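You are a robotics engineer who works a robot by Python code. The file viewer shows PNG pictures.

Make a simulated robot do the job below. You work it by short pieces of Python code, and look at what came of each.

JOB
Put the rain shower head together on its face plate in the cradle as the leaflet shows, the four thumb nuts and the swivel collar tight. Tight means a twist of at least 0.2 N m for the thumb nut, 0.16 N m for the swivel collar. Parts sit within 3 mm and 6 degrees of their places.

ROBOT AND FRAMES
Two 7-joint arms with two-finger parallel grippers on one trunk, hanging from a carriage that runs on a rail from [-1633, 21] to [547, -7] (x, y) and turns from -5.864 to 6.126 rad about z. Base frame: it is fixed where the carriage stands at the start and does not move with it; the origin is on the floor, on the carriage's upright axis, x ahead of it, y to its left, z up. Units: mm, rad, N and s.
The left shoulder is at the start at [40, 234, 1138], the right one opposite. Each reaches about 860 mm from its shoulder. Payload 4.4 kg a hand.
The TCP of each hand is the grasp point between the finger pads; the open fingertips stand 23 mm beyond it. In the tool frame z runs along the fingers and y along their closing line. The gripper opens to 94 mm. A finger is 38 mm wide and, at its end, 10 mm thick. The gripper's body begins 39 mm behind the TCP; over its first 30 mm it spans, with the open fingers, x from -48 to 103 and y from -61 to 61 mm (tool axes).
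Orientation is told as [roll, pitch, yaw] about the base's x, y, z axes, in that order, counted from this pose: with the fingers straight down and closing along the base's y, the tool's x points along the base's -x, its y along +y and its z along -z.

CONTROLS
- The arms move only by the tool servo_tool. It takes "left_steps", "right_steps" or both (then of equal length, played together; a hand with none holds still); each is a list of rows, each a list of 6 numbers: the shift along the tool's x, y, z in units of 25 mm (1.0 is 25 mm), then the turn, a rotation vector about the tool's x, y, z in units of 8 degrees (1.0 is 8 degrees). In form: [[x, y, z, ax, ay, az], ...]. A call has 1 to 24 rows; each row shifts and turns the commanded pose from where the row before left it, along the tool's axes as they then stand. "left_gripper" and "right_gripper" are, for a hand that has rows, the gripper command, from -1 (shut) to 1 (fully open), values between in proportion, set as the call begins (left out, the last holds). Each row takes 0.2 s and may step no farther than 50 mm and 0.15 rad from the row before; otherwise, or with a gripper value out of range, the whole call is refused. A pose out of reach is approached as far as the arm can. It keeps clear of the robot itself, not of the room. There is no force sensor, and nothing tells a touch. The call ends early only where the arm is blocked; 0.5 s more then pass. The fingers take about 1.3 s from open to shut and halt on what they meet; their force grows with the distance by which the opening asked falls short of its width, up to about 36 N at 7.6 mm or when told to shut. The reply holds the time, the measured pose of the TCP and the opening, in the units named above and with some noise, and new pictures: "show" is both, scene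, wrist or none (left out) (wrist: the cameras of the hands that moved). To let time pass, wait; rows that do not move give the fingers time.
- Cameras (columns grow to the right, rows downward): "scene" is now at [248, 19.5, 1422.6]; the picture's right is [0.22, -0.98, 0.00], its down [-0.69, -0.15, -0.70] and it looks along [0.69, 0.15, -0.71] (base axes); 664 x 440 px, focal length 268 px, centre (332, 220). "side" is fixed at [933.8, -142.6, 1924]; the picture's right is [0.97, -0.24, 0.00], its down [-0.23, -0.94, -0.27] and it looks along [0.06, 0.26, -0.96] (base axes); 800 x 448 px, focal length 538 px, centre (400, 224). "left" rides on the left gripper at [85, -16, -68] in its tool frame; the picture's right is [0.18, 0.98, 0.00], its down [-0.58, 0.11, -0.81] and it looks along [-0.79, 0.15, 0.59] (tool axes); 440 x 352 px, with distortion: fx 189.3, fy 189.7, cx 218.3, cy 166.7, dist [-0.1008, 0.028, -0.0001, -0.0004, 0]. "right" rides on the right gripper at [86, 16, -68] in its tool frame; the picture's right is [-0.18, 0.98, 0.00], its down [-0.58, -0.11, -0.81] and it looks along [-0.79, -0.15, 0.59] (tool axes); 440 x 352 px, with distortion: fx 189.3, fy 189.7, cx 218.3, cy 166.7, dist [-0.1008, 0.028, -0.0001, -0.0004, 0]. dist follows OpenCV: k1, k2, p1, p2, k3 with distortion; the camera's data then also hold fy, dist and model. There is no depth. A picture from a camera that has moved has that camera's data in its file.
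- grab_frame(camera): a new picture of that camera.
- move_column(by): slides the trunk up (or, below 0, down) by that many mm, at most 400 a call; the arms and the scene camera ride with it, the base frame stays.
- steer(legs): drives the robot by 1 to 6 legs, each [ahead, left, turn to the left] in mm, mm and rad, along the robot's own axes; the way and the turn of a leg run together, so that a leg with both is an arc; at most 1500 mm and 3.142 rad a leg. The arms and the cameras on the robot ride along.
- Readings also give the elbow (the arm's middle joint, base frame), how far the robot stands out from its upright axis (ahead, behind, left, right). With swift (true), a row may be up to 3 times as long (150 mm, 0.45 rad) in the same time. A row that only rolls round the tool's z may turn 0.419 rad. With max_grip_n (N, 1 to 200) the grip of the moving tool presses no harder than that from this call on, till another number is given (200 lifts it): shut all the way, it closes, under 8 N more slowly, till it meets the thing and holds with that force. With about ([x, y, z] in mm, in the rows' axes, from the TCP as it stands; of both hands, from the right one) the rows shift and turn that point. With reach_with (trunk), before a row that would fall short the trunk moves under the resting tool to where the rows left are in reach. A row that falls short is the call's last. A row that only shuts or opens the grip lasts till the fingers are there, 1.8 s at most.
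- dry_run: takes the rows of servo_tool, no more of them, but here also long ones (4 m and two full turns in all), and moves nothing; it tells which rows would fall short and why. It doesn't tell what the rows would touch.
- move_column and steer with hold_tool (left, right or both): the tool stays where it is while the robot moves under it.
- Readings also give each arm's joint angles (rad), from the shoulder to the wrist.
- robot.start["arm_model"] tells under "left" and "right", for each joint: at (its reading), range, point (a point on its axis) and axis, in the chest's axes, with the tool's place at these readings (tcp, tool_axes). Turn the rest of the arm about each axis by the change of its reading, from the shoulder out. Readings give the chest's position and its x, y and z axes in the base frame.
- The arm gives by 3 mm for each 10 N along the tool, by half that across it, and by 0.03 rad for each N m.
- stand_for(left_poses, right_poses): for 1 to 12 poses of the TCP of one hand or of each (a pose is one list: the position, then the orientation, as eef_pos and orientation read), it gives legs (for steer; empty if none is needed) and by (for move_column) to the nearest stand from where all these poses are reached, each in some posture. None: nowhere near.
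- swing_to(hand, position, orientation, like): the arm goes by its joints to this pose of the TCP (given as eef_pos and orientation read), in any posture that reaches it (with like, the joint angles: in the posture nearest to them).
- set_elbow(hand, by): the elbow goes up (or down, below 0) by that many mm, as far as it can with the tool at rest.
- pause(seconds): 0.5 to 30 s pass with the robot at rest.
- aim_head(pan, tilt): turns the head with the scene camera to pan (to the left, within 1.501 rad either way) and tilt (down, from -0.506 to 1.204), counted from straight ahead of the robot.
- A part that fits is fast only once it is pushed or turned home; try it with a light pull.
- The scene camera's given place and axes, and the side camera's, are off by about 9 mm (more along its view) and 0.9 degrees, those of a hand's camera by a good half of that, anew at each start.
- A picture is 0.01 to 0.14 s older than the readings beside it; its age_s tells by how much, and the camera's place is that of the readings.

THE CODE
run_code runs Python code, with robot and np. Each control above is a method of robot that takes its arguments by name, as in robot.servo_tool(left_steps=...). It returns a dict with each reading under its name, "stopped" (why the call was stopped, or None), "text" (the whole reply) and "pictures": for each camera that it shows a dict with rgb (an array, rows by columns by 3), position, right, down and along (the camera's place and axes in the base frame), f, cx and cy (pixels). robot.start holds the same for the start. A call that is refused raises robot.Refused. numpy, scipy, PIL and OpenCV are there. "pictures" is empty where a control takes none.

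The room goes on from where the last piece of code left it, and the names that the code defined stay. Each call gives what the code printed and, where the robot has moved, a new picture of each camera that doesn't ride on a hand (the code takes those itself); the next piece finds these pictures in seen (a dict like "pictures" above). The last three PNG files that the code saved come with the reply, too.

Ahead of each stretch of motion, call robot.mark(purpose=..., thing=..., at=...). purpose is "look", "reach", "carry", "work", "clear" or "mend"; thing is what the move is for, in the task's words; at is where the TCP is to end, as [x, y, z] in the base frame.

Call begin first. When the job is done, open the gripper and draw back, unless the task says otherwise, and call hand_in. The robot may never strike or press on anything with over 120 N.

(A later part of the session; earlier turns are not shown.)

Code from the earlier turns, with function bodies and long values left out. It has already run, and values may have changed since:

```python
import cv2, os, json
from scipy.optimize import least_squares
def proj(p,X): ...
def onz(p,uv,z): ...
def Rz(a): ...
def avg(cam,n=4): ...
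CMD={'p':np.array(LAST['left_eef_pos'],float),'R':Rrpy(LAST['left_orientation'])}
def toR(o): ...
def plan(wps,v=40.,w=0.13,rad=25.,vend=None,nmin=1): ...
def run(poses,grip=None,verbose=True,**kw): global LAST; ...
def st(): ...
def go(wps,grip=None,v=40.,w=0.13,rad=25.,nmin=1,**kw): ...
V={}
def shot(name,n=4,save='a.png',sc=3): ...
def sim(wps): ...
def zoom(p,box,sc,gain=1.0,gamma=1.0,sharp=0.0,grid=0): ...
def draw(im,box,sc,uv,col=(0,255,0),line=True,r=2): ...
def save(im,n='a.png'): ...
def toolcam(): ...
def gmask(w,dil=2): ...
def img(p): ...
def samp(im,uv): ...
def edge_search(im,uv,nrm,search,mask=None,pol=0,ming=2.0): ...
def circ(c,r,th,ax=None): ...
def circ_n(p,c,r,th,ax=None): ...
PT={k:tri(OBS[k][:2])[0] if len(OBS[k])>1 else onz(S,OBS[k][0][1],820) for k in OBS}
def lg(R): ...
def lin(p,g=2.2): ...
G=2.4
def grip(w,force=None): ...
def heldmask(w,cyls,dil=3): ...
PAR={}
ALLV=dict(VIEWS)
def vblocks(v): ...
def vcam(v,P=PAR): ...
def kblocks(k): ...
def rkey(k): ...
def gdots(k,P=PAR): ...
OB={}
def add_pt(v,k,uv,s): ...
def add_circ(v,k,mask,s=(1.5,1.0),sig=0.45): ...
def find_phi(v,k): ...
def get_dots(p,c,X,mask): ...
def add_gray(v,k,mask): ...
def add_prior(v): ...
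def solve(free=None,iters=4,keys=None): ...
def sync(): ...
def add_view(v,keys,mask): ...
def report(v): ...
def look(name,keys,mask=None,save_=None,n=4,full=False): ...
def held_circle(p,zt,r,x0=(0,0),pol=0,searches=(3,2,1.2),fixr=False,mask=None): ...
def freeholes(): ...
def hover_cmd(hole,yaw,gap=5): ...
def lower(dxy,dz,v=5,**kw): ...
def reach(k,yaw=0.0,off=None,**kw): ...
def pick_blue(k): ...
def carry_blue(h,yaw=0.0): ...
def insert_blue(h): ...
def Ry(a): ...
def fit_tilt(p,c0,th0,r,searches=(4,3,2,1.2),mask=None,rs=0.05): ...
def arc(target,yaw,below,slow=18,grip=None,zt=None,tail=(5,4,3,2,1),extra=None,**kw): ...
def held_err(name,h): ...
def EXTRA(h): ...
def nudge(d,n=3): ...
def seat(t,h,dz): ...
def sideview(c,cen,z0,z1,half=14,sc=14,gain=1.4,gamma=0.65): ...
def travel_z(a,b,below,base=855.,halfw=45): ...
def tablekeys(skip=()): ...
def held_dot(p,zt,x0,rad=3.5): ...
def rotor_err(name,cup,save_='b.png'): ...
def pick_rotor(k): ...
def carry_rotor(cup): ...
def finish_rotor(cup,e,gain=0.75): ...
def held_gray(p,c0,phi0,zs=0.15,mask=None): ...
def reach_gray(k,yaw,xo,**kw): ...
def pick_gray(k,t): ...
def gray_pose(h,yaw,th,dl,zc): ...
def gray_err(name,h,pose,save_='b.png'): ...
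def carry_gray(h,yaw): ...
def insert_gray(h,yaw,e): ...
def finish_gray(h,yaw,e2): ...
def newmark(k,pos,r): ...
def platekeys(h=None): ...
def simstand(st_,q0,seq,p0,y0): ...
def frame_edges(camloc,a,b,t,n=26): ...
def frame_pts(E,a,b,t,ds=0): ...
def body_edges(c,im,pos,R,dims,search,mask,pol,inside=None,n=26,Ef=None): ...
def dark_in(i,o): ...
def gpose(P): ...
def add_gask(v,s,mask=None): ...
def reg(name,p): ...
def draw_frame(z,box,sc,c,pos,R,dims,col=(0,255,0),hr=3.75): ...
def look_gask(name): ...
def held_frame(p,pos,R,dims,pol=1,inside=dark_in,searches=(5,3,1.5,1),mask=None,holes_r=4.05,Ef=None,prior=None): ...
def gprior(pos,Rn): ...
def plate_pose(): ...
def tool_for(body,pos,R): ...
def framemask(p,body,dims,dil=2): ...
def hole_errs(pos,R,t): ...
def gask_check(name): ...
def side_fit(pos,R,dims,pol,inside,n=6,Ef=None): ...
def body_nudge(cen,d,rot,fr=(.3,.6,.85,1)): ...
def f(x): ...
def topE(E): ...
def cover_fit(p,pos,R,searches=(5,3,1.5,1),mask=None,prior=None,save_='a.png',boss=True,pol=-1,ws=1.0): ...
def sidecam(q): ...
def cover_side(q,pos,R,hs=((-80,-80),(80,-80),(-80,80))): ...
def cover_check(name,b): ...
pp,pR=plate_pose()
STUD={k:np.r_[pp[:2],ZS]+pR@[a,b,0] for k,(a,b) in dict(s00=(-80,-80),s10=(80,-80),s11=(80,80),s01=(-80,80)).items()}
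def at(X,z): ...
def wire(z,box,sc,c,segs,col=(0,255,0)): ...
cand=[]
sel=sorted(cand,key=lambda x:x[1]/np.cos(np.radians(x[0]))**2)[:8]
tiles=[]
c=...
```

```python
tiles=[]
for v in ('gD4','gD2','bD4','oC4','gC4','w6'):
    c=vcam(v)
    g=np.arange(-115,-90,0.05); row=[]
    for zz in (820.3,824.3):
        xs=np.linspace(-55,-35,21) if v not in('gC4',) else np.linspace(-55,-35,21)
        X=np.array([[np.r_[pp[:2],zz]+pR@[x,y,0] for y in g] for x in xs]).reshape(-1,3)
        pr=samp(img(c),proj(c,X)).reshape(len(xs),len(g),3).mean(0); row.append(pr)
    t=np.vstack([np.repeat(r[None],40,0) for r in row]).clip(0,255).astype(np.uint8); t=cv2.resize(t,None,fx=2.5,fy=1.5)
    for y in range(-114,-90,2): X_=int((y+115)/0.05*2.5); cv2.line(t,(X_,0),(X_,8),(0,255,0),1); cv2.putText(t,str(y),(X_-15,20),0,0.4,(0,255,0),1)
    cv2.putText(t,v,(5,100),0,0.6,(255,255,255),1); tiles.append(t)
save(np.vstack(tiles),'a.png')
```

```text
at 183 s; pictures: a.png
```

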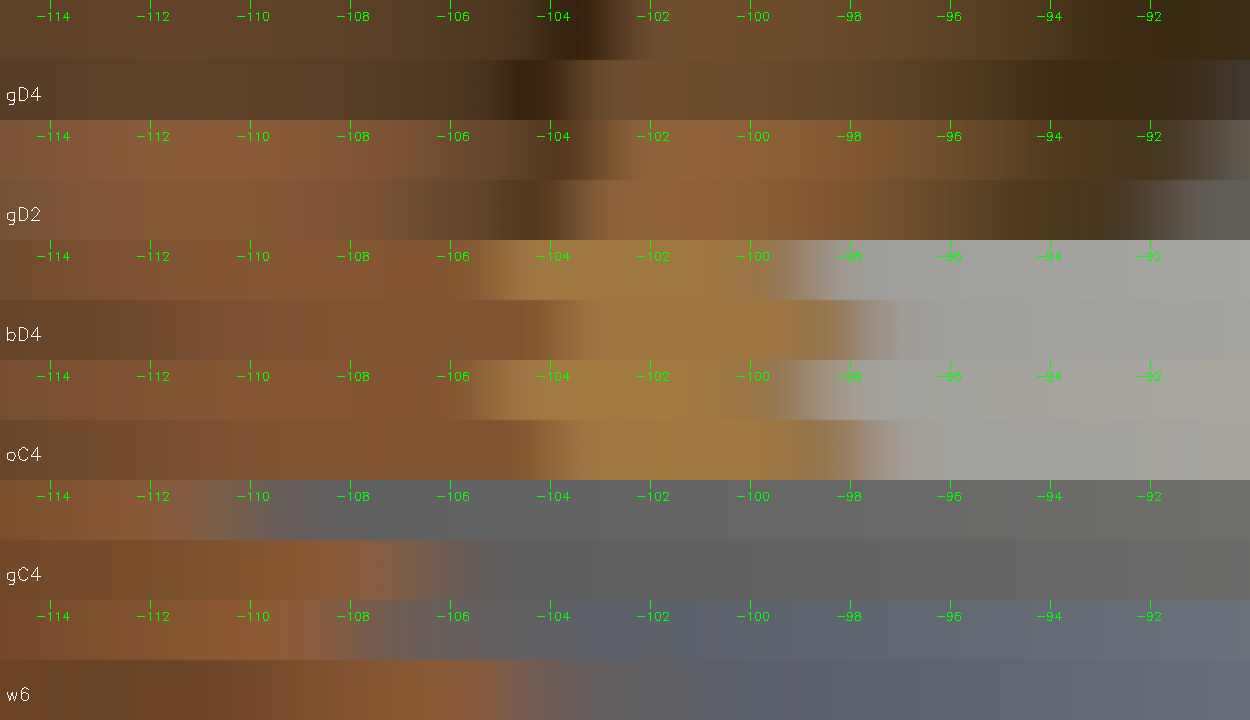

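```python
robot.mark(purpose='clear',thing='back cover',at=[1070.0,196.0,915.0])
a=CMD['p'].copy(); Ra=CMD['R'].copy(); Rl=toR(-0.01)
run([(a+[0,0,3.6],Ra),(a+[0,0,3.8],Ra),(a+[0,0,3.9],Ra),(a+[0,0,4.0],Ra)]+[(a+[0,0,z],Rl) for z in(8,17,26,30.5)],grip=43)
robot.mark(purpose='reach',thing='thumb nut',at=[float(PT['nB'][0]),float(PT['nB'][1]),846.5])
r=robot.move_column(by=170,hold_tool='left'); LAST=r; print(r['stopped']); st()
p=shot('cv6',save=None); save(zoom(p,(0,0,440,240),3),'a.png')
```

```text
t 184.5 cmd [1070.04  195.21  914.98] err [-1.14  1.19  1.42] rpy [-0.001, 0.004, -0.015] rerr [-1.  4. -5.] w 42.3 
   q [0.529, 1.824, -1.227, 2.21, 1.325, -0.897, 1.25] elb [965.4, 424.2, 1284.4] chest [543.9, -4.7, 1223.8]
None
t 187.5 cmd [1070.04  195.21  914.98] err [-1.14  0.99  1.12] rpy [-0.001, 0.004, -0.015] rerr [-1.  4. -5.] w 42.3 
   q [0.447, 1.478, -1.422, 1.878, 1.045, -0.707, 1.37] elb [1006.4, 386.0, 1335.4] chest [543.4, -7.0, 1392.3]
at 188 s; pictures: scene, side, a.png
```

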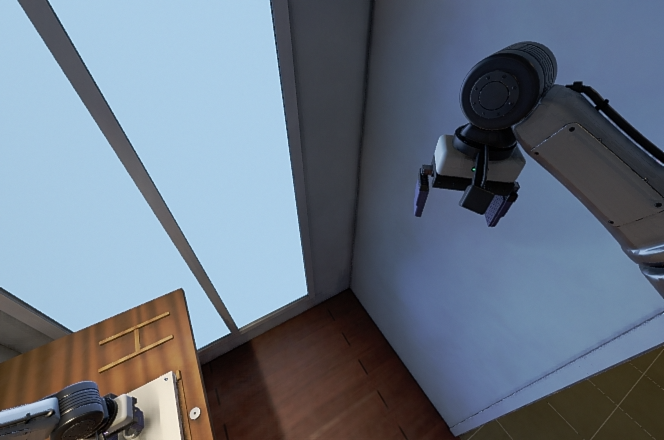

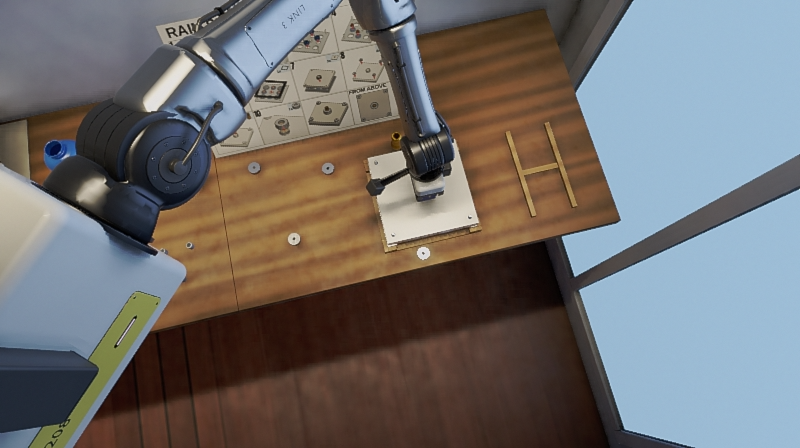

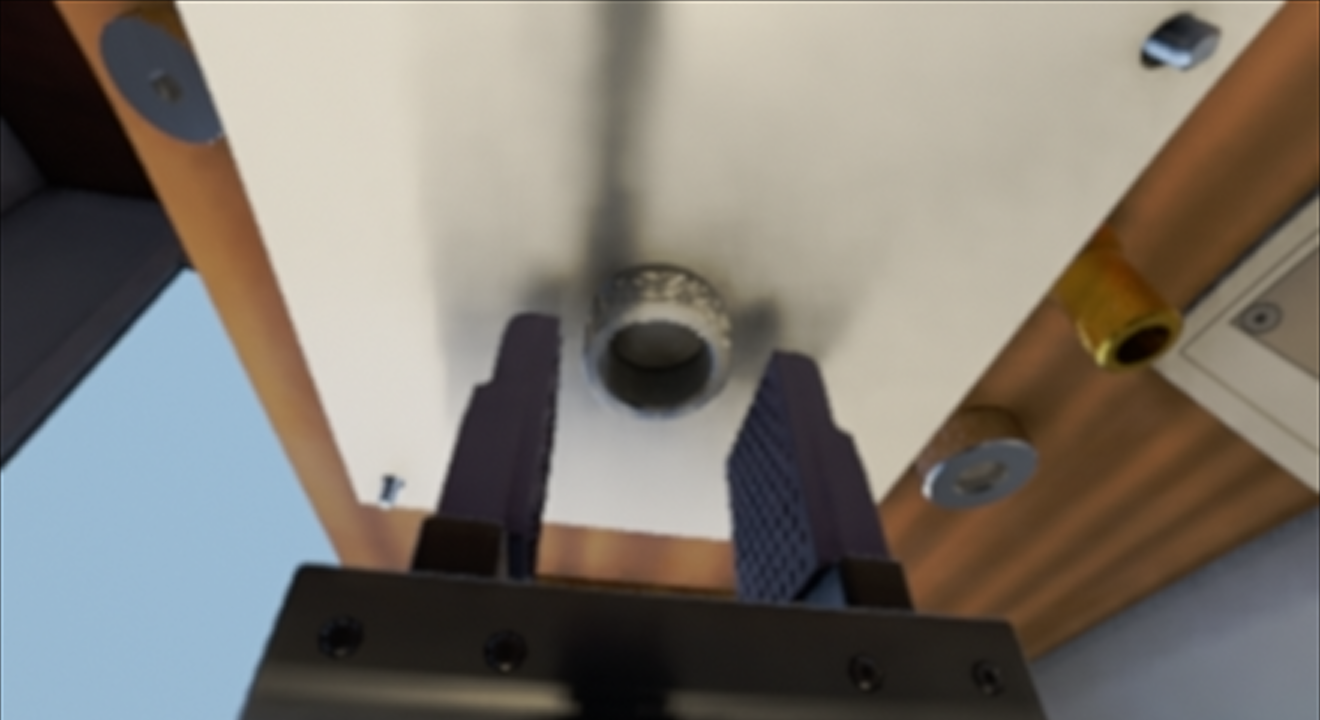

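```python
p=look('cv6b',['rB','lC','nD']); 
pos=p['tR'].T@(np.array([1070,196.4,863.4])-p['tp']); b6=cover_fit(p,pos,p['tR'].T@pR,ws=0.3,pol=0,searches=(3,1.5,1),save_=None)
COVER=(p['tp']+p['tR']@b6[0],p['tR']@b6[1]); print('cover',COVER[0],1000*lg(COVER[1]))
OFF=np.array([-0.8,1.0,0.5])
def approach(target,yaw,zt,grip=None,tail=(4,2.5,1),w=0.13,**kw):
    a=CMD['p'].copy(); b=np.array(target,float)
    wp=([((a[0],a[1],zt),None)] if zt>a[2]+2 else [])+[((b[0],b[1],zt),yaw),((b[0],b[1],b[2]+sum(tail)),yaw)]
    ps=plan(wp,rad=20,w=w); z=sum(tail)
    for t in tail: z-=t; ps.append((b+[0,0,z],toR(yaw)))
    return ps
ps_=approach(np.r_[PT['nB'][:2],856]-OFF,0.15,912); print(np.array([p for p,_ in ps_]).round().tolist())
run(ps_,grip=38)
p=look('nB0',['nB','rB','lC','nD'],save_=None); print('nut in tool',p['tR'].T@(PT['nB']-p['tp']))
zt=(p['tR'].T@(PT['nB']-p['tp']))[2]; held_circle(p,zt,12.4); held_circle(p,zt,3.0,pol=1,searches=(3,1.5,1))
save(zoom(p,(0,0,440,260),3),'a.png')
```

```text
cv6b tool [1069.56  195.9   914.6 ] vs read [ 0.73  0.13 -1.21] [ 0.4 -0.2 -0.9] sd [0.12 0.24 0.11] true-cmd [-0.48  0.69 -0.38] [-0.3  2.9 -5.6]
     prior:0.8 rB:0.5 lC:0.4 nD:0.4
  cover in tool [-1.04  1.07 51.79] rot mrad [-0.1 -4.2 -0.9] n 102 2 rms 0.21 bias 0.02 sd [0.11 0.12 0.1 ] [1.8 1.  0.8]
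    hole [-80.  80.   0.] r resid px -0.64
    hole [ 80. -80.   0.] r resid px -0.35
cover [1070.47  196.95  862.81] [ -0.24  -1.38 -14.68]
[[1058.0, 203.0, 915.0], [1033.0, 217.0, 914.0], [1002.0, 236.0, 914.0], [971.0, 254.0, 913.0], [941.0, 273.0, 913.0], [910.0, 291.0, 912.0], [891.0, 303.0, 898.0], [890.0, 303.0, 875.0], [890.0, 303.0, 863.0], [890.0, 303.0, 859.0], [890.0, 303.0, 856.0], [890.0, 303.0, 856.0]]
t 190.3 cmd [890.09 303.09 855.5 ] err [-0.49  1.51  0.5 ] rpy [0.003, 0.001, 0.146] rerr [ 3.  1. -4.] w 37.7 
   q [0.096, 1.445, -1.669, 1.979, 0.007, -0.532, 2.473] elb [983.6, 401.8, 1313.6] chest [543.4, -7.0, 1392.3]
nB0 tool [889.3  304.56 856.23] vs read [-0.31  0.73  0.07] [ 0.1 -0.1 -0. ] sd [0.5  0.19 0.56] true-cmd [-0.79  1.46  0.73] [ 2.1  1.2 -3.2]
     prior:0.4 nB:0.3
nut in tool [ 0.06 -0.51 23.97]
  held [ 0.05 -0.57 23.97] r 12.27 frac 1.00 rms 0.10
  held [-0.01 -0.55 23.97] r 3.35 frac 1.00 rms 0.12
at 190 s; pictures: scene, side, a.png
```

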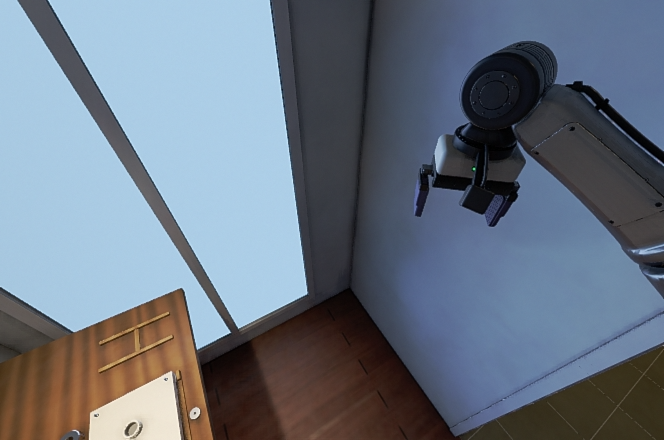

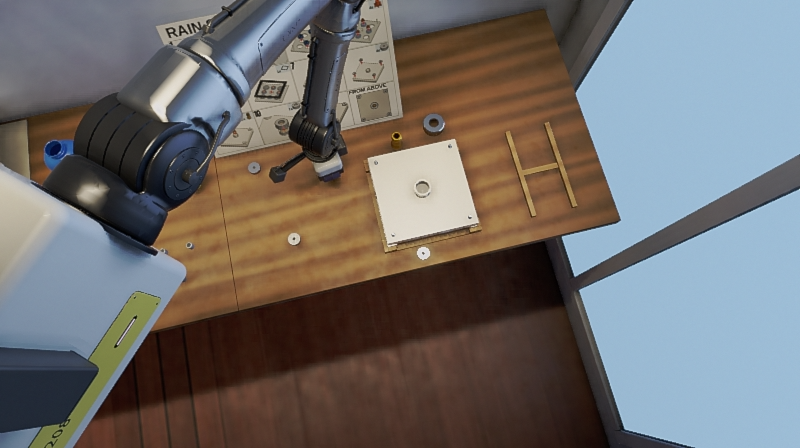

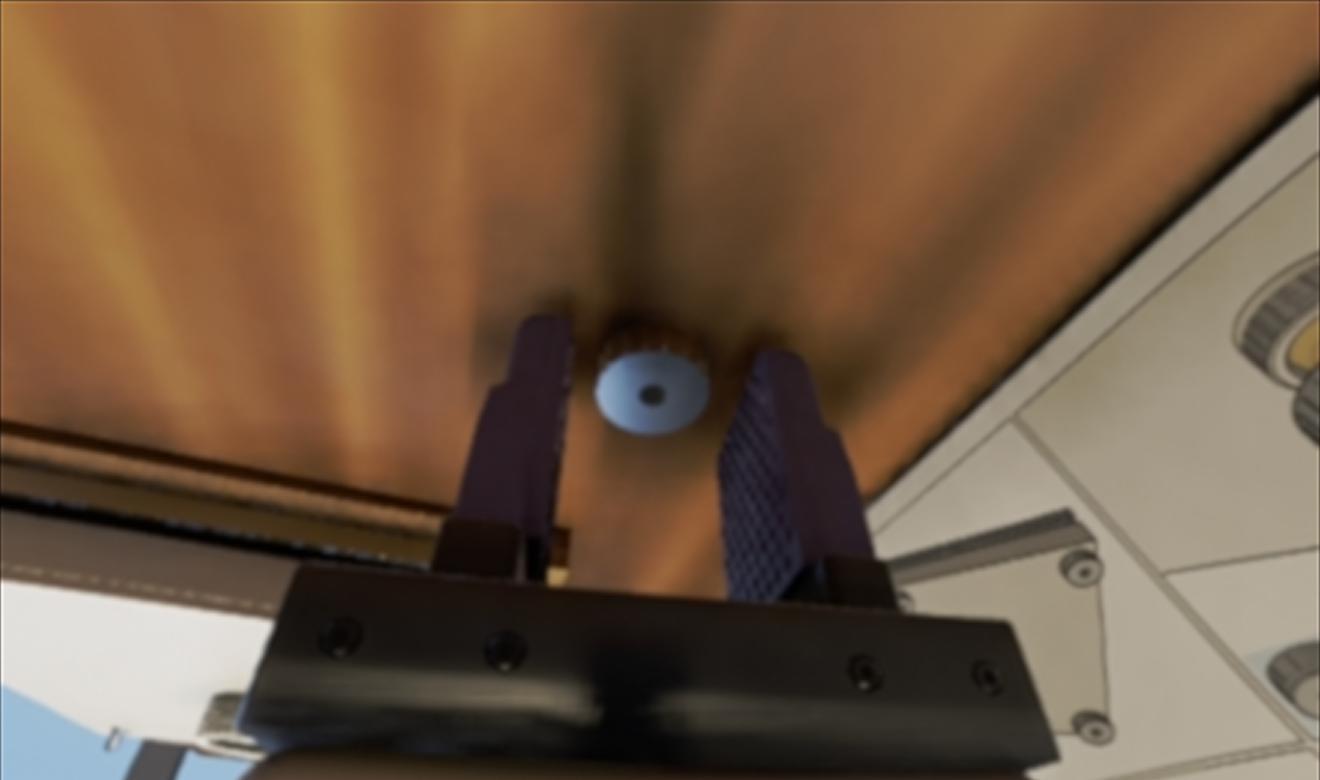

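```python
p=V['nB0']; c=p['cam']
# rectified view of the -x wall of the stack
ys=np.arange(-60,70,0.125); zs=np.arange(872,815,-0.125); yy,zz=np.meshgrid(ys,zs)
X=np.r_[pp[:2],0]+np.stack([0*yy-95,yy,zz],-1)@pR.T; uv=proj(c,X.reshape(-1,3)).reshape(*yy.shape,2).astype(np.float32)
im=img(p); im=im+0.8*(im-cv2.GaussianBlur(im,(0,0),1.1)); o=cv2.remap(im,uv[...,0],uv[...,1],cv2.INTER_CUBIC); o=np.clip(290*(np.clip(o,0,255)/255)**0.6,0,255).astype(np.uint8).copy()
for z in range(816,872,2): Y=int((872-z)*8); cv2.line(o,(500,Y),(515,Y),(0,255,0),1); cv2.putText(o,str(z),(518,Y+4),0,0.4,(0,255,0),1)
save(o,'a.png')
S=avg('side',8); SIDE_C=S; save(zoom(S,(350,120,500,270),7,1.1,0.8),'b.png'); save(zoom(S,(330,40,410,130),11,1.1,0.9,sharp=0.6),'c.png')
cover_side(S,np.array([1070.2,196.6,863]),Rz(-0.0135))
```

```text
edges: shift [0.11 0.48] turn mrad -0.7 bias -0.19 n [60, 60, 60, 60]
  holes: shift [-0.29 -0.32] turn mrad -1.8 [ 0.09 -0.48 -0.16  0.07  0.07  0.44]
at 190 s; pictures: a.png, b.png, c.png
```

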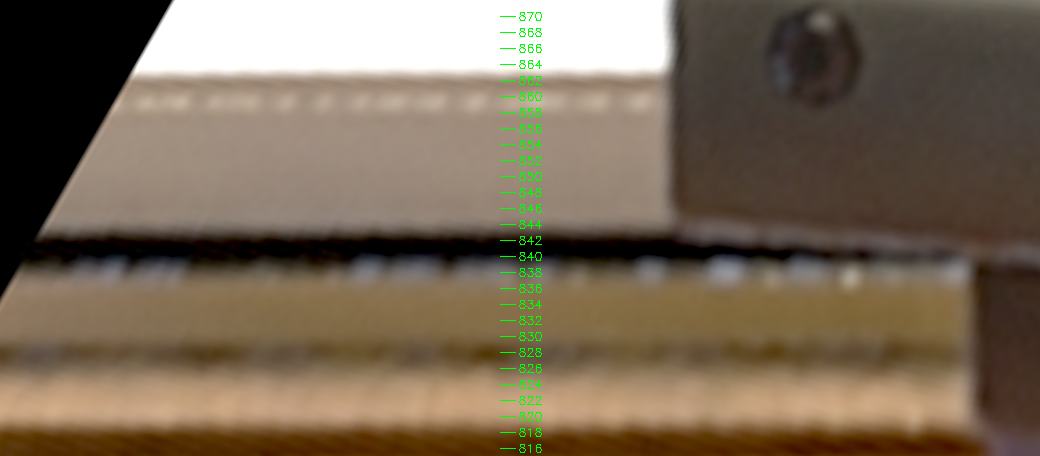

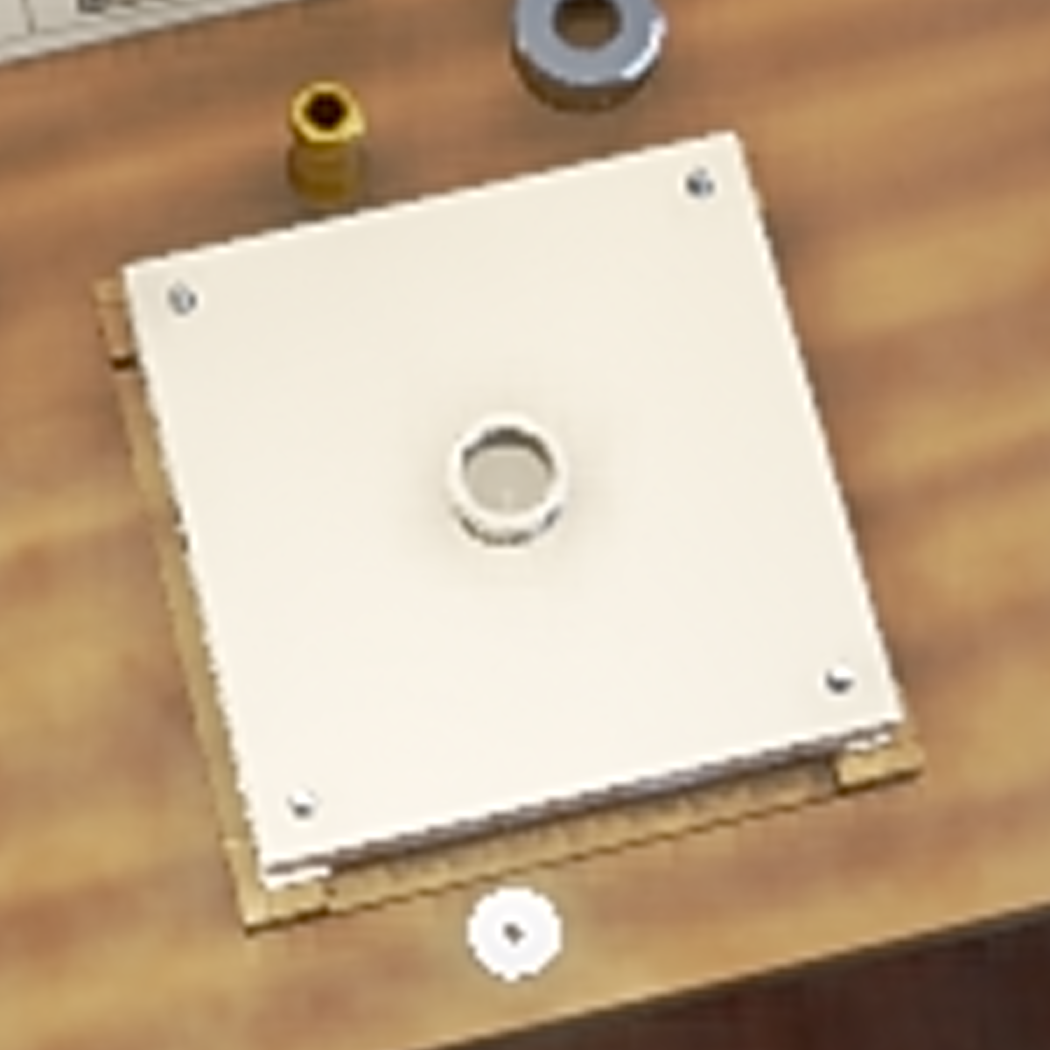

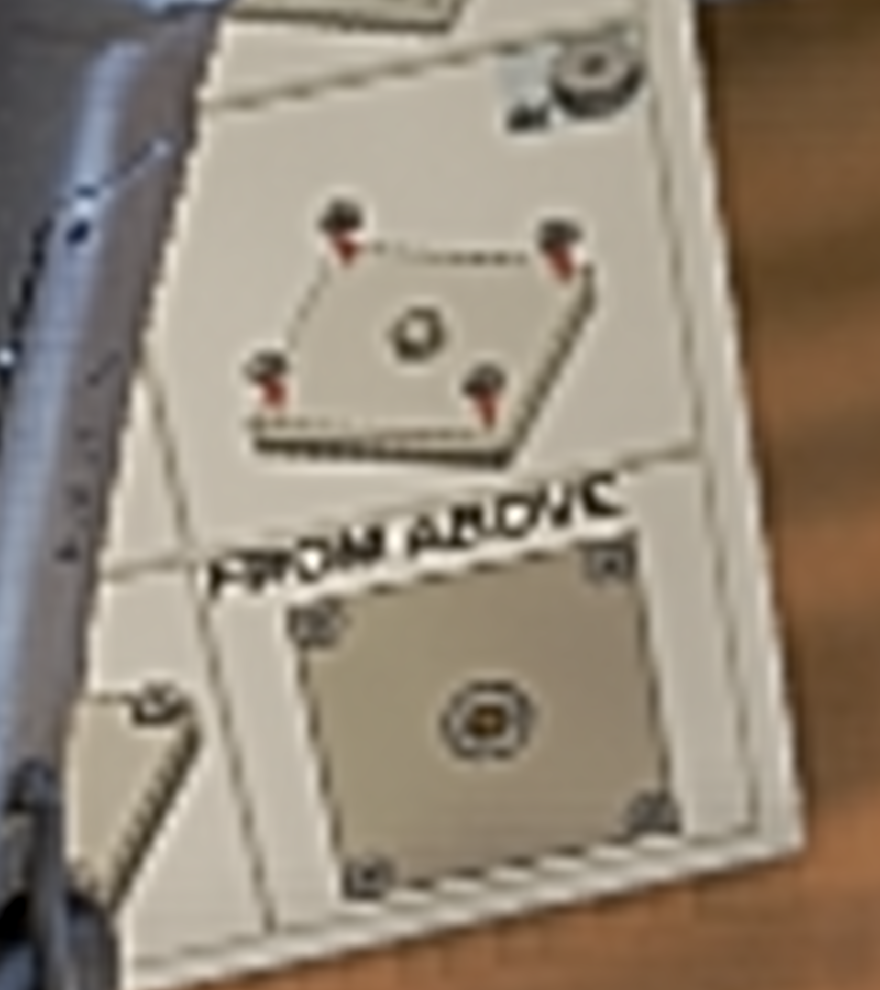

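```python
COVER=(np.array([1070.3,196.85,863.0]),Rz(-0.0143))
nudge(CMD['R']@[0.0,-0.4,10.2],3)
grip(0)
p=shot('nB1',save=None); c1_=held_circle(p,13.8,12.3); c2_=held_circle(p,13.8,3.3,pol=1,searches=(2,1.5,1))
save(zoom(p,(150,80,290,200),8,1.1,0.7,sharp=0.8),'a.png')
yaw0=1.0; tgt=STUD['s01']+[0,0,26+6]-OFF
wps=[((CMD['p'][0],CMD['p'][1],912),None),((tgt[0],tgt[1],912),yaw0),(tgt,yaw0)]; sim(wps)
```

```text
t 191.2 cmd [890.15 302.7  845.3 ] err [-0.95  2.2  -0.3 ] rpy [0.003, 0.001, 0.146] rerr [ 3.  1. -4.] w 37.7 
   q [0.091, 1.421, -1.665, 1.948, 0.003, -0.527, 2.478] elb [983.8, 403.4, 1304.3] chest [543.4, -7.0, 1392.3]
t 192.2 cmd [890.15 302.7  845.3 ] err [-0.95  2.2  -0.5 ] rpy [0.003, 0.001, 0.146] rerr [ 3.  1. -4.] w 23.8 
   q [0.091, 1.421, -1.665, 1.948, 0.003, -0.525, 2.478] elb [984.1, 403.8, 1304.7] chest [543.4, -7.0, 1392.3]
  held [-0.16 -0.34 13.8 ] r 12.19 frac 0.55 rms 0.07
  held [-0.14 -0.53 13.8 ] r 3.16 frac 1.00 rms 0.17
q end [ 0.23  1.58 -1.52  1.98  0.65 -0.48  2.73] elbow end [ 993.  407. 1366.] max y 412.0 min margin [1.25 0.96 0.9  0.38 2.21 1.45 0.27]
at 192 s; pictures: scene, side, a.png
```

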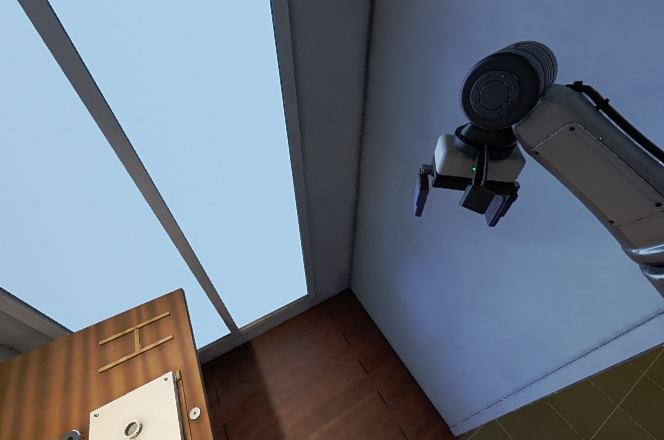

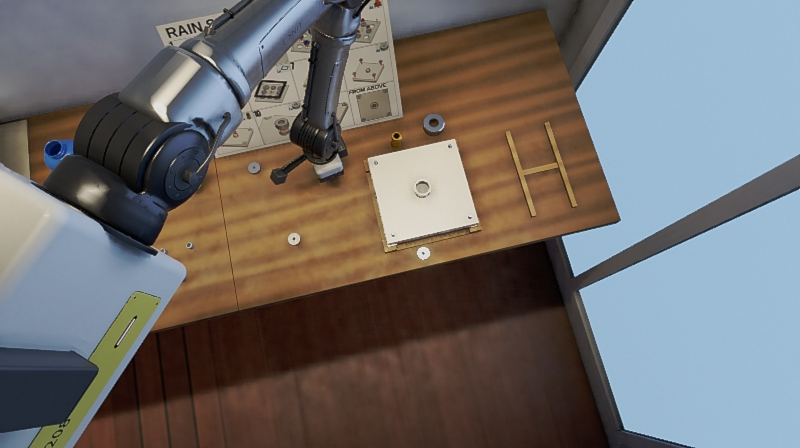

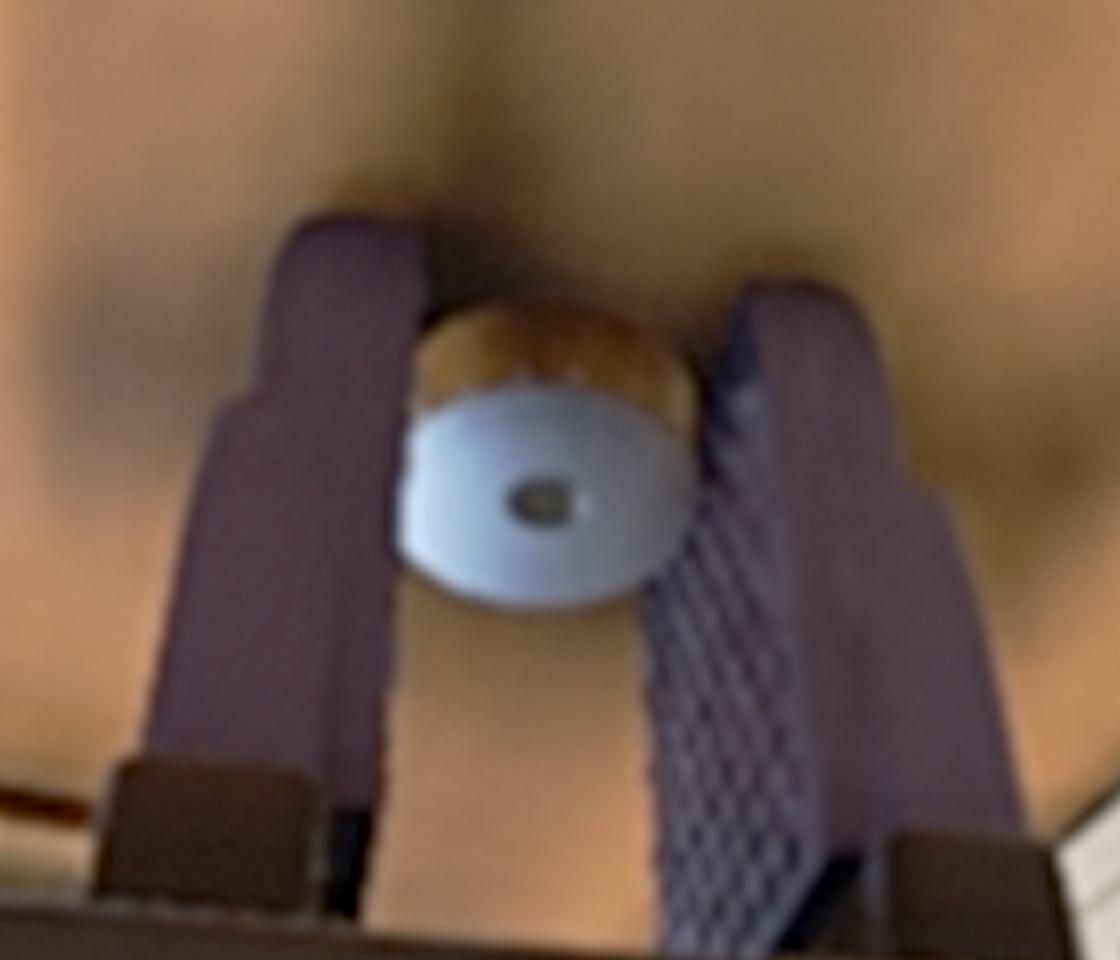

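```python
NUT=np.array([-0.15,-0.3,13.8]); NT=12.5
robot.mark(purpose='carry',thing='thumb nut',at=[float(STUD['s01'][0]),float(STUD['s01'][1]),897.0])
yaw0=1.05; tgt=STUD['s01']+[0,0,NUT[2]+NT+16.5]-[-0.8,1.4,0.4]
a=CMD['p']; go([((a[0],a[1],tgt[2]+1),0.35),(tgt,yaw0)],v=32,w=0.14,rad=24)
p=shot('nB2',save=None)
def nutmask(p,n=None): 
    n=NUT if n is None else n
    return heldmask(p['w'],[(n[0],n[1],n[2],n[2]+NT,12.6)],dil=2)
def add_cover(v,mask,s,pol=0):
    c=vcam(v); im=lin(ALLV[v],G); pos,R=COVER
    E,e,n_,g=body_edges(c,im,pos,R,(95,0,20),s,mask,pol,lambda i,o:i.mean(1)>o.mean(1)+8,n=50,Ef=topE); X=pos+frame_pts(E,95,0,20)[0]@R.T
    if len(E)<5: return
    def f(P):
        r=((proj(vcam(v,P),X)-e)*n_).sum(1); b=r.sum()/(len(r)+0.5**2/0.12**2*4); return np.r_[(r-b)/0.7,b/0.15]
    OB[(v,'cover')]=(vblocks(v),f); return e
def look2(name,keys,mask=None,p=None,save_='a.png',box=(0,0,440,240),sc=3):
    if p is None: p=shot(name,save=None)
    V[name]=p; ALLV[name]=p; mask=gmask(p['w']) if mask is None else mask; PAR['v_'+name]=np.zeros(6); add_prior(name); e=None
    for s,ss in((4,(4,2.5,1.5)),(2,(1.5,1)),(1,(1.2,1))):
        for k in keys: OB.pop((name,k),None); add_circ(name,k,mask,ss)
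        e=add_cover(name,mask,s); solve(free=['v_'+name],keys=[k for k in OB if k[0]==name],iters=6)
    report(name); c=p['cam']
    if save_:
        z=zoom(p,box,sc,1.05,0.85,sharp=0.5); th=np.linspace(0,6.283,30)
        if e is not None: draw(z,box,sc,e,(255,0,0),line=False,r=1)
        for k,X in STUD.items():
            if (X-c['position'])@c['along']>0.5*np.linalg.norm(X-c['position']):
                draw(z,box,sc,proj(c,circ(X,2.2,th)),(0,255,0)); draw(z,box,sc,proj(c,circ(np.r_[X[:2],863],3,th)),(0,255,255))
        save(z,save_)
    return p
p=look2('nB2',['rB','lC','nD','nC'],nutmask(p),p)
c=held_circle(p,13.8,12.3); print('stud tip in tool',p['tR'].T@(STUD['s01']-p['tp']))
box=(185,75,255,165); z=zoom(p,box,12,1.05,0.85,sharp=0.7); z2=z.copy(); th=np.linspace(0,6.283,30)
draw(z2,box,12,proj(p['cam'],circ(STUD['s01'],2.2,th))); draw(z2,box,12,proj(p['cam'],circ(np.r_[STUD['s01'][:2],863],3,th)),(0,255,255)); draw(z2,box,12,proj(p['cam'],circ(COVER[0]+COVER[1]@[-80,80,0],4,th)),(255,0,0))
for zz in(13.8,25.8): draw(z2,box,12,proj(dict(p,**toolcam()),circ([c[0],c[1],zz],12.3,th)),(255,255,0))
save(np.hstack([z,z2]),'b.png')
```

```text
t 194.8 cmd [991.43 275.78 915.1 ] err [0.97 0.62 1.4 ] rpy [0.003, 0.001, 1.049] rerr [ 1.  3. -1.] w 23.8 
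   q [0.19, 1.611, -1.468, 2.007, 0.67, -0.487, 2.761] elb [992.9, 409.7, 1376.3] chest [543.4, -7.0, 1392.3]
nB2 tool [991.08 276.28 915.7 ] vs read [-0.72 -0.14 -0.38] [-0.5  0.4 -0. ] sd [0.15 0.29 0.33] true-cmd [-0.36  0.5   0.6 ] [ 0.1  3.  -2.8]
     prior:0.5 cover:0.3 lC:0.4
  held [ 0.05 -0.24 13.8 ] r 12.42 frac 0.55 rms 0.10
stud tip in tool [-0.62  0.72 43.  ]
at 195 s; pictures: scene, side, a.png, b.png
```

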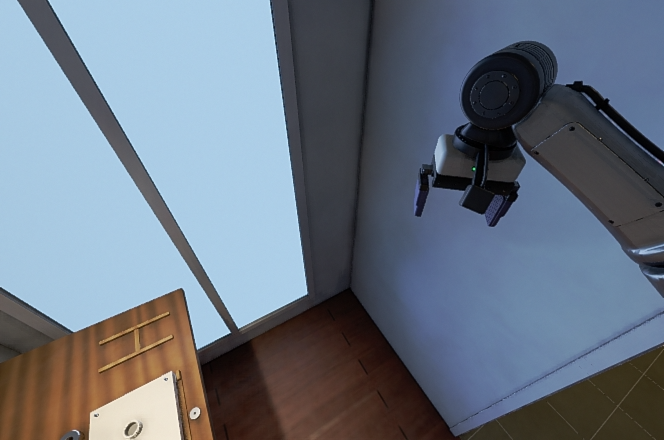

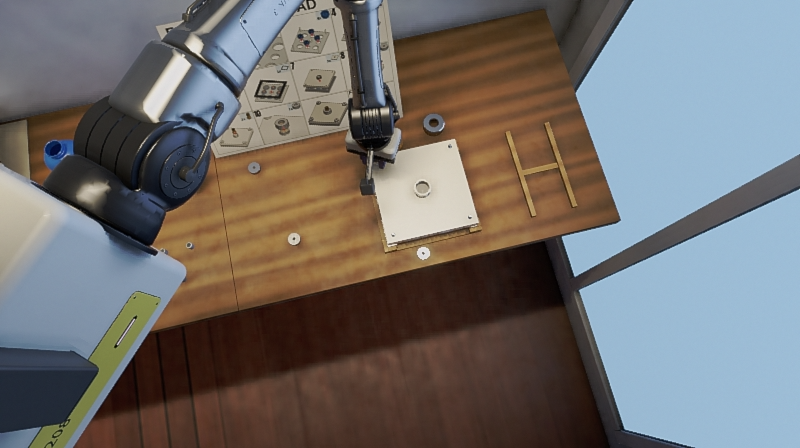

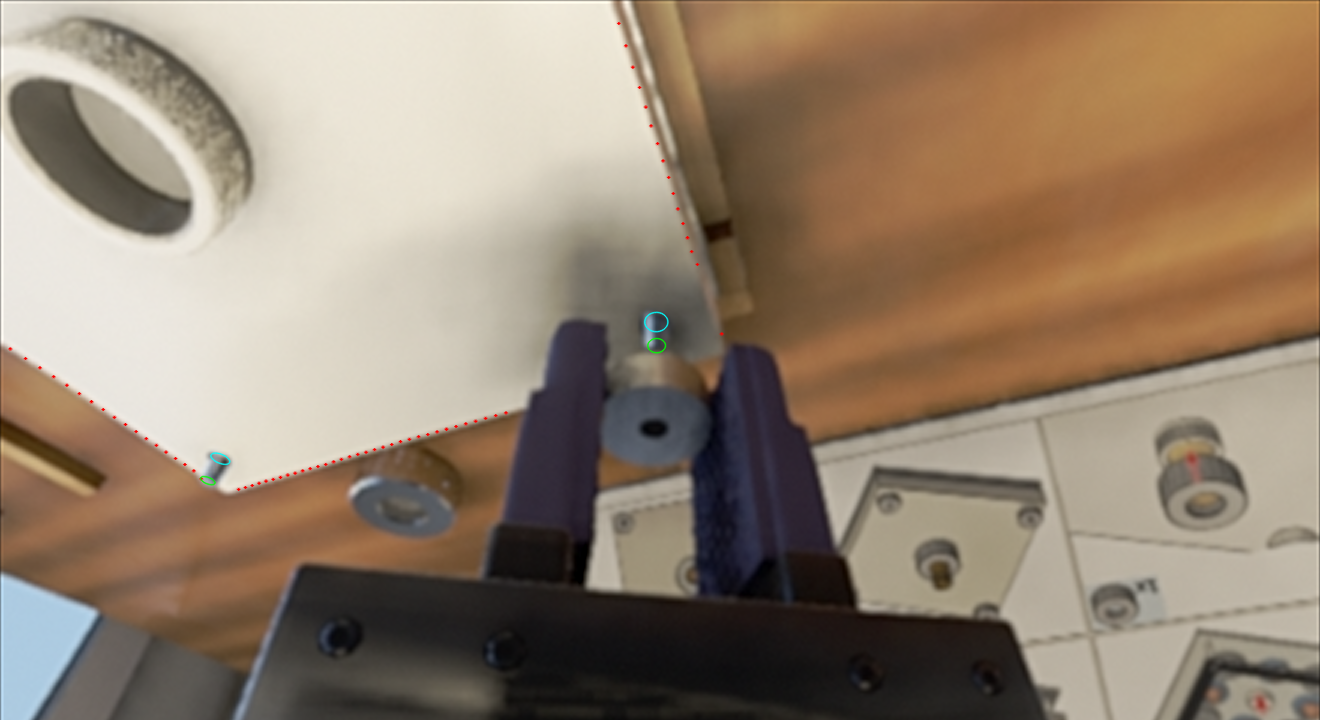

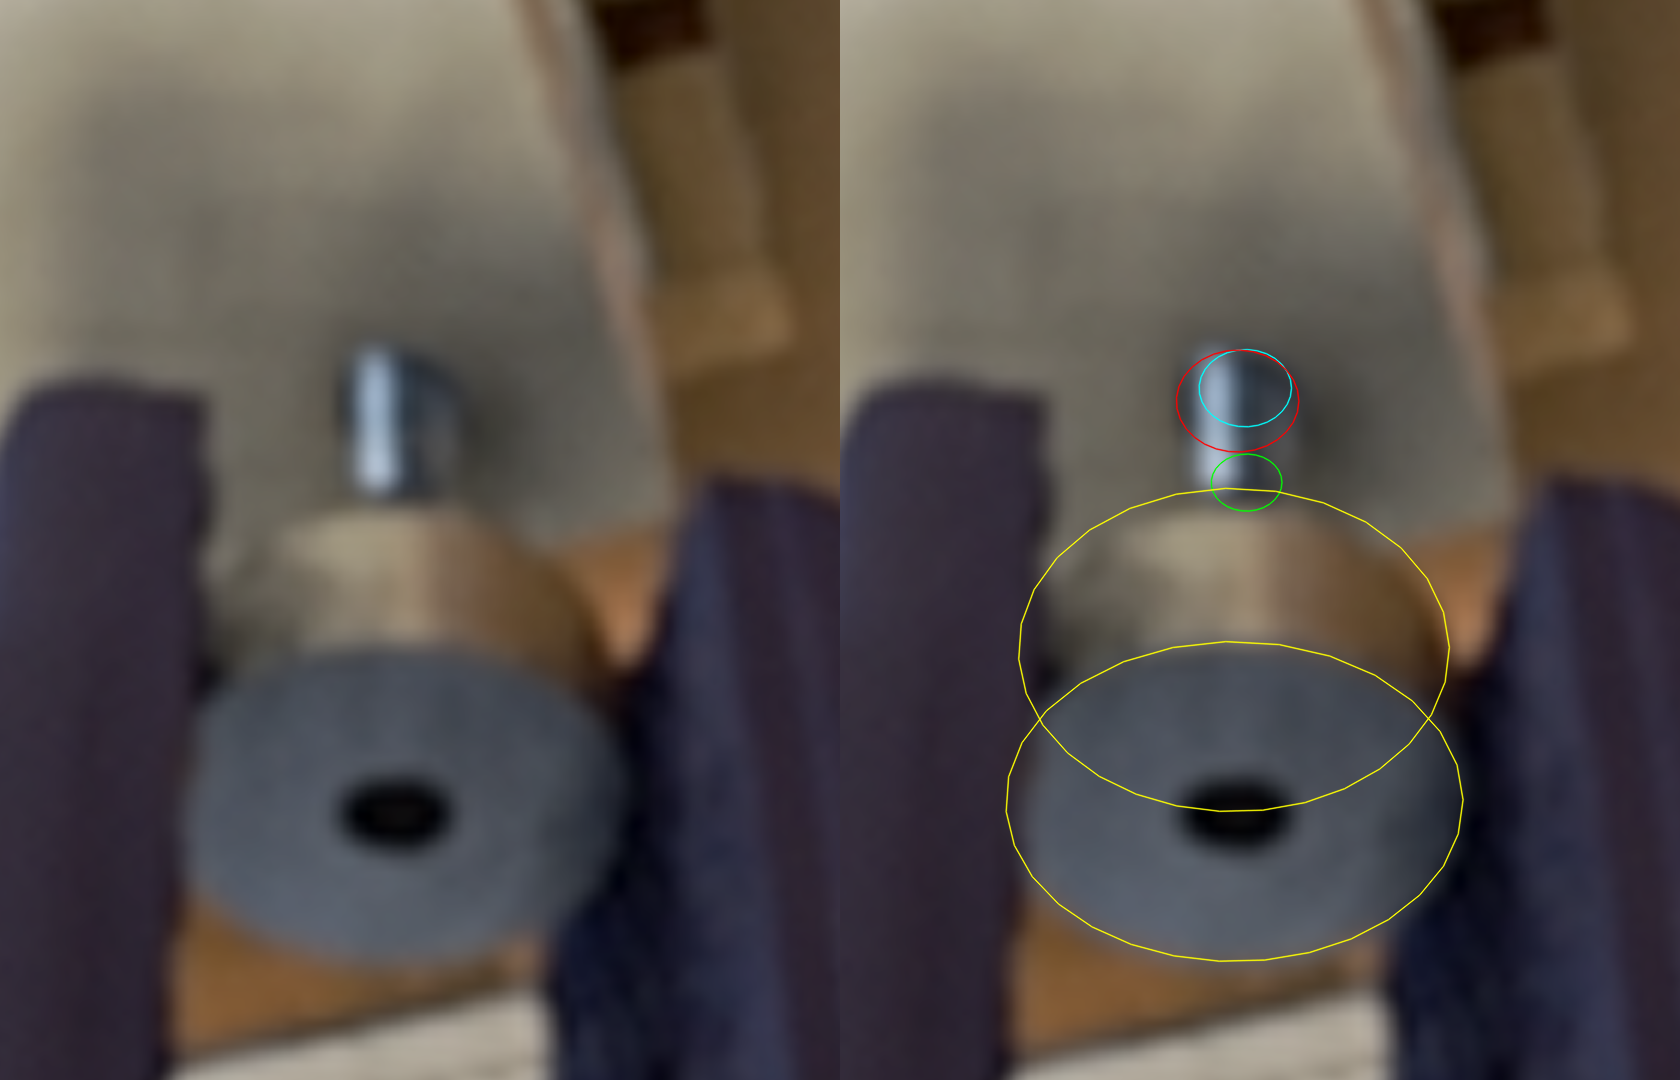

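```python
for v in('nB1','nB2'):
    p=V[v]; print(v); held_circle(p,13.8,3.3,pol=1,searches=(2,1.5,1)); 
    c=dict(p,**toolcam())
    for th in (np.linspace(-1.0,1.0,20),np.linspace(2.1,4.2,20)):
        uv,n=circ_n(c,[0,-0.2,13.8],12.2,th); e,ok,g=edge_search(lin(p,G),uv,n,2.0,None,0,0.2)
        W=np.array([onz(c,u,13.8) for u in e[ok]]); print('   edge radius from (0,-0.2):',np.median(np.hypot(W[:,0],W[:,1]+0.2)).round(2),ok.sum())
    th=np.linspace(-0.6,0.6,15); uv,n=circ_n(c,[0,-0.2,25],12.2,th); e,ok,g=edge_search(lin(p,G),uv,n,2.5,None,0,0.2)
    zs=[least_squares(lambda z:np.hypot(*(onz(c,u,z[0])[:2]-[0,-0.2]))-12.2,[25.]).x[0] for u in e[ok]]; print('   bottom z',np.round(zs,1))
```

```text
nB1
  held [-0.14 -0.53 13.8 ] r 3.16 frac 1.00 rms 0.17
   edge radius from (0,-0.2): 12.06 20
   edge radius from (0,-0.2): 12.37 20
   bottom z [23.8 23.7 23.5 22.3 24.6 24.8 25.  24.9 24.9 24.6 25. ]
nB2
  held [-0.09 -0.15 13.8 ] r 3.38 frac 1.00 rms 0.07
   edge radius from (0,-0.2): 12.42 20
   edge radius from (0,-0.2): 12.37 20
   bottom z [24.  23.9 23.9 23.8 26.6 23.8 23.8 24.  24.4 24.2 23.8 22.8 24.5 24.5 24.5]
at 195 s; pictures: none, as the robot has not moved
```

```python
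NUT=np.array([-0.05,-0.2,13.8])
p=V['nB2']; e=STUD['s01']-(p['tp']+p['tR']@(NUT+[0,0,12])); print(e)
body_nudge(CMD['p']+[0,0,-26],[0.8*e[0],0.8*e[1],-20.3],[0,-0.002,0],fr=(.25,.55,.78,.92,1))
def nut_check(name,stud,keys=('rB','lC','nD','nC')):
    p=shot(name,save=None); p=look2(name,[k for k in keys],nutmask(p),p,save_=None)
    c=held_circle(p,NUT[2],3.3,x0=NUT[:2],pol=1,searches=(3,1.5,1))
    W=p['tp']+p['tR']@c; print('   nut top minus stud tip',W-STUD[stud],'top above cover %.1f'%(W[2]-863))
    box=(150,80,290,190); z=zoom(p,box,8,1.1,0.75,sharp=0.7); save(z,'a.png'); return p
p=nut_check('nB3','s01')
```

```text
[ -0.56   0.95 -17.2 ]
t 196.2 cmd [990.93 276.54 894.8 ] err [-1.43  0.76  0.1 ] rpy [0.003, 0.002, 1.047] rerr [-0.  6. -3.] w 23.8 
   q [0.18, 1.56, -1.473, 1.953, 0.648, -0.476, 2.773] elb [996.2, 405.5, 1358.4] chest [543.4, -7.0, 1392.3]
nB3 tool [990.37 277.09 895.26] vs read [-0.19 -0.24  0.06] [-0.1  0.2 -0.5] sd [0.14 0.3  0.32] true-cmd [-0.57  0.55  0.46] [ 0.6  4.5 -3.9]
     prior:0.2 cover:0.2 lC:0.4
  held [-0.1  -0.16 13.8 ] r 3.37 frac 1.00 rms 0.06
   nut top minus stud tip [-0.12 -0.07  8.76] top above cover 18.5
at 196 s; pictures: scene, side, a.png
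```

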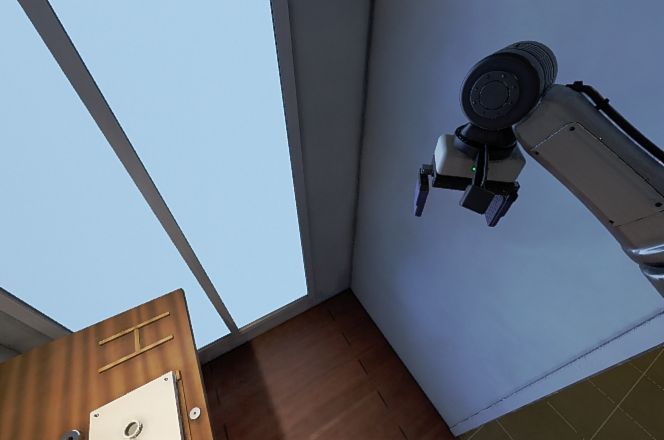

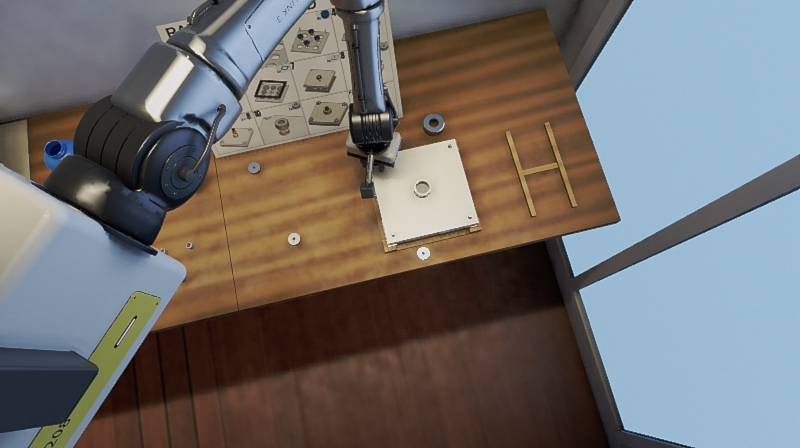

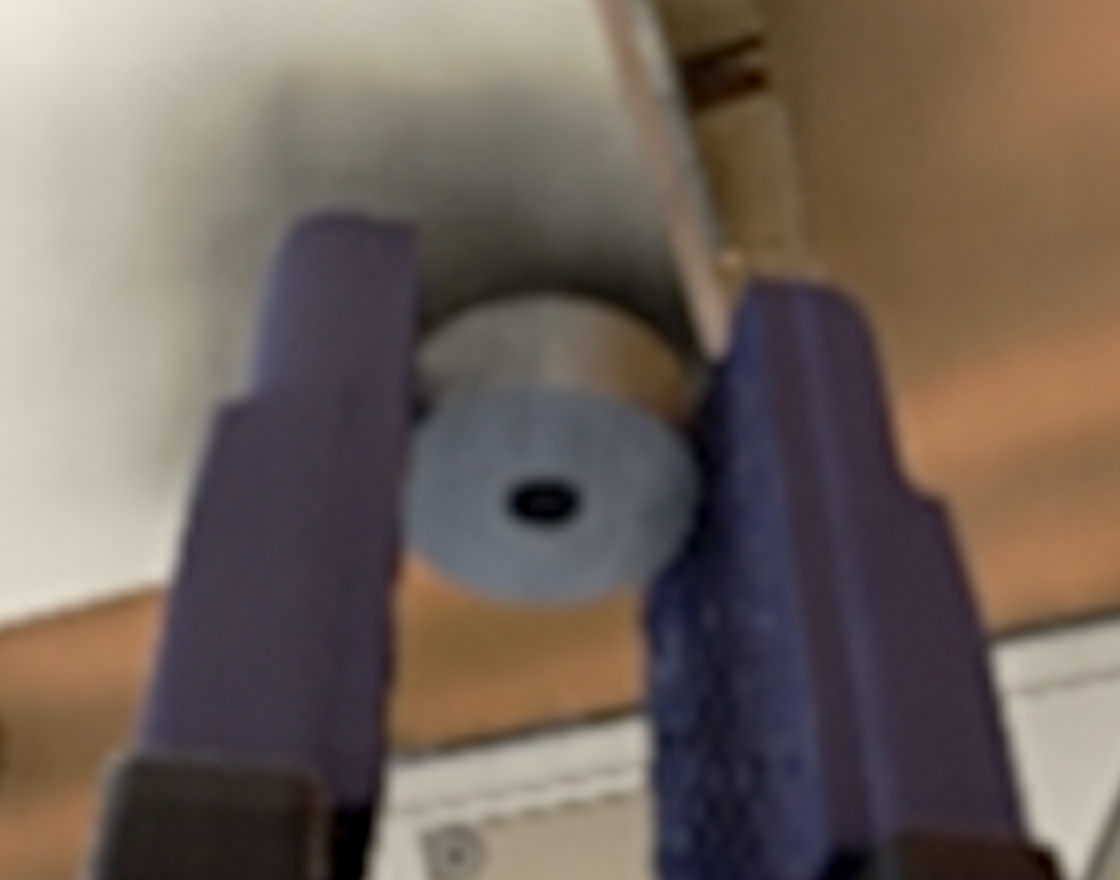

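```python
nudge([0,0,-3.5],2)
p=nut_check('nB4','s01')
```

```text
t 196.7 cmd [990.93 276.54 891.3 ] err [-0.43  2.06  2.2 ] rpy [0.003, 0.002, 1.047] rerr [-0.  6. -3.] w 23.8 
   q [0.178, 1.557, -1.473, 1.95, 0.644, -0.475, 2.777] elb [993.7, 405.5, 1354.4] chest [543.5, -6.9, 1392.5]
nB4 tool [990.31 277.28 894.05] vs read [-0.24 -0.47  0.39] [ 0.  -0.  -1.1] sd [0.15 0.32 0.33] true-cmd [-0.63  0.74  2.75] [ 1.   5.  -4.4]
     prior:0.5 cover:0.1 lC:0.4
  held [-0.08 -0.14 13.8 ] r 3.36 frac 1.00 rms 0.06
   nut top minus stud tip [-0.2   0.11  7.55] top above cover 17.2
at 197 s; pictures: scene, side, a.png
```

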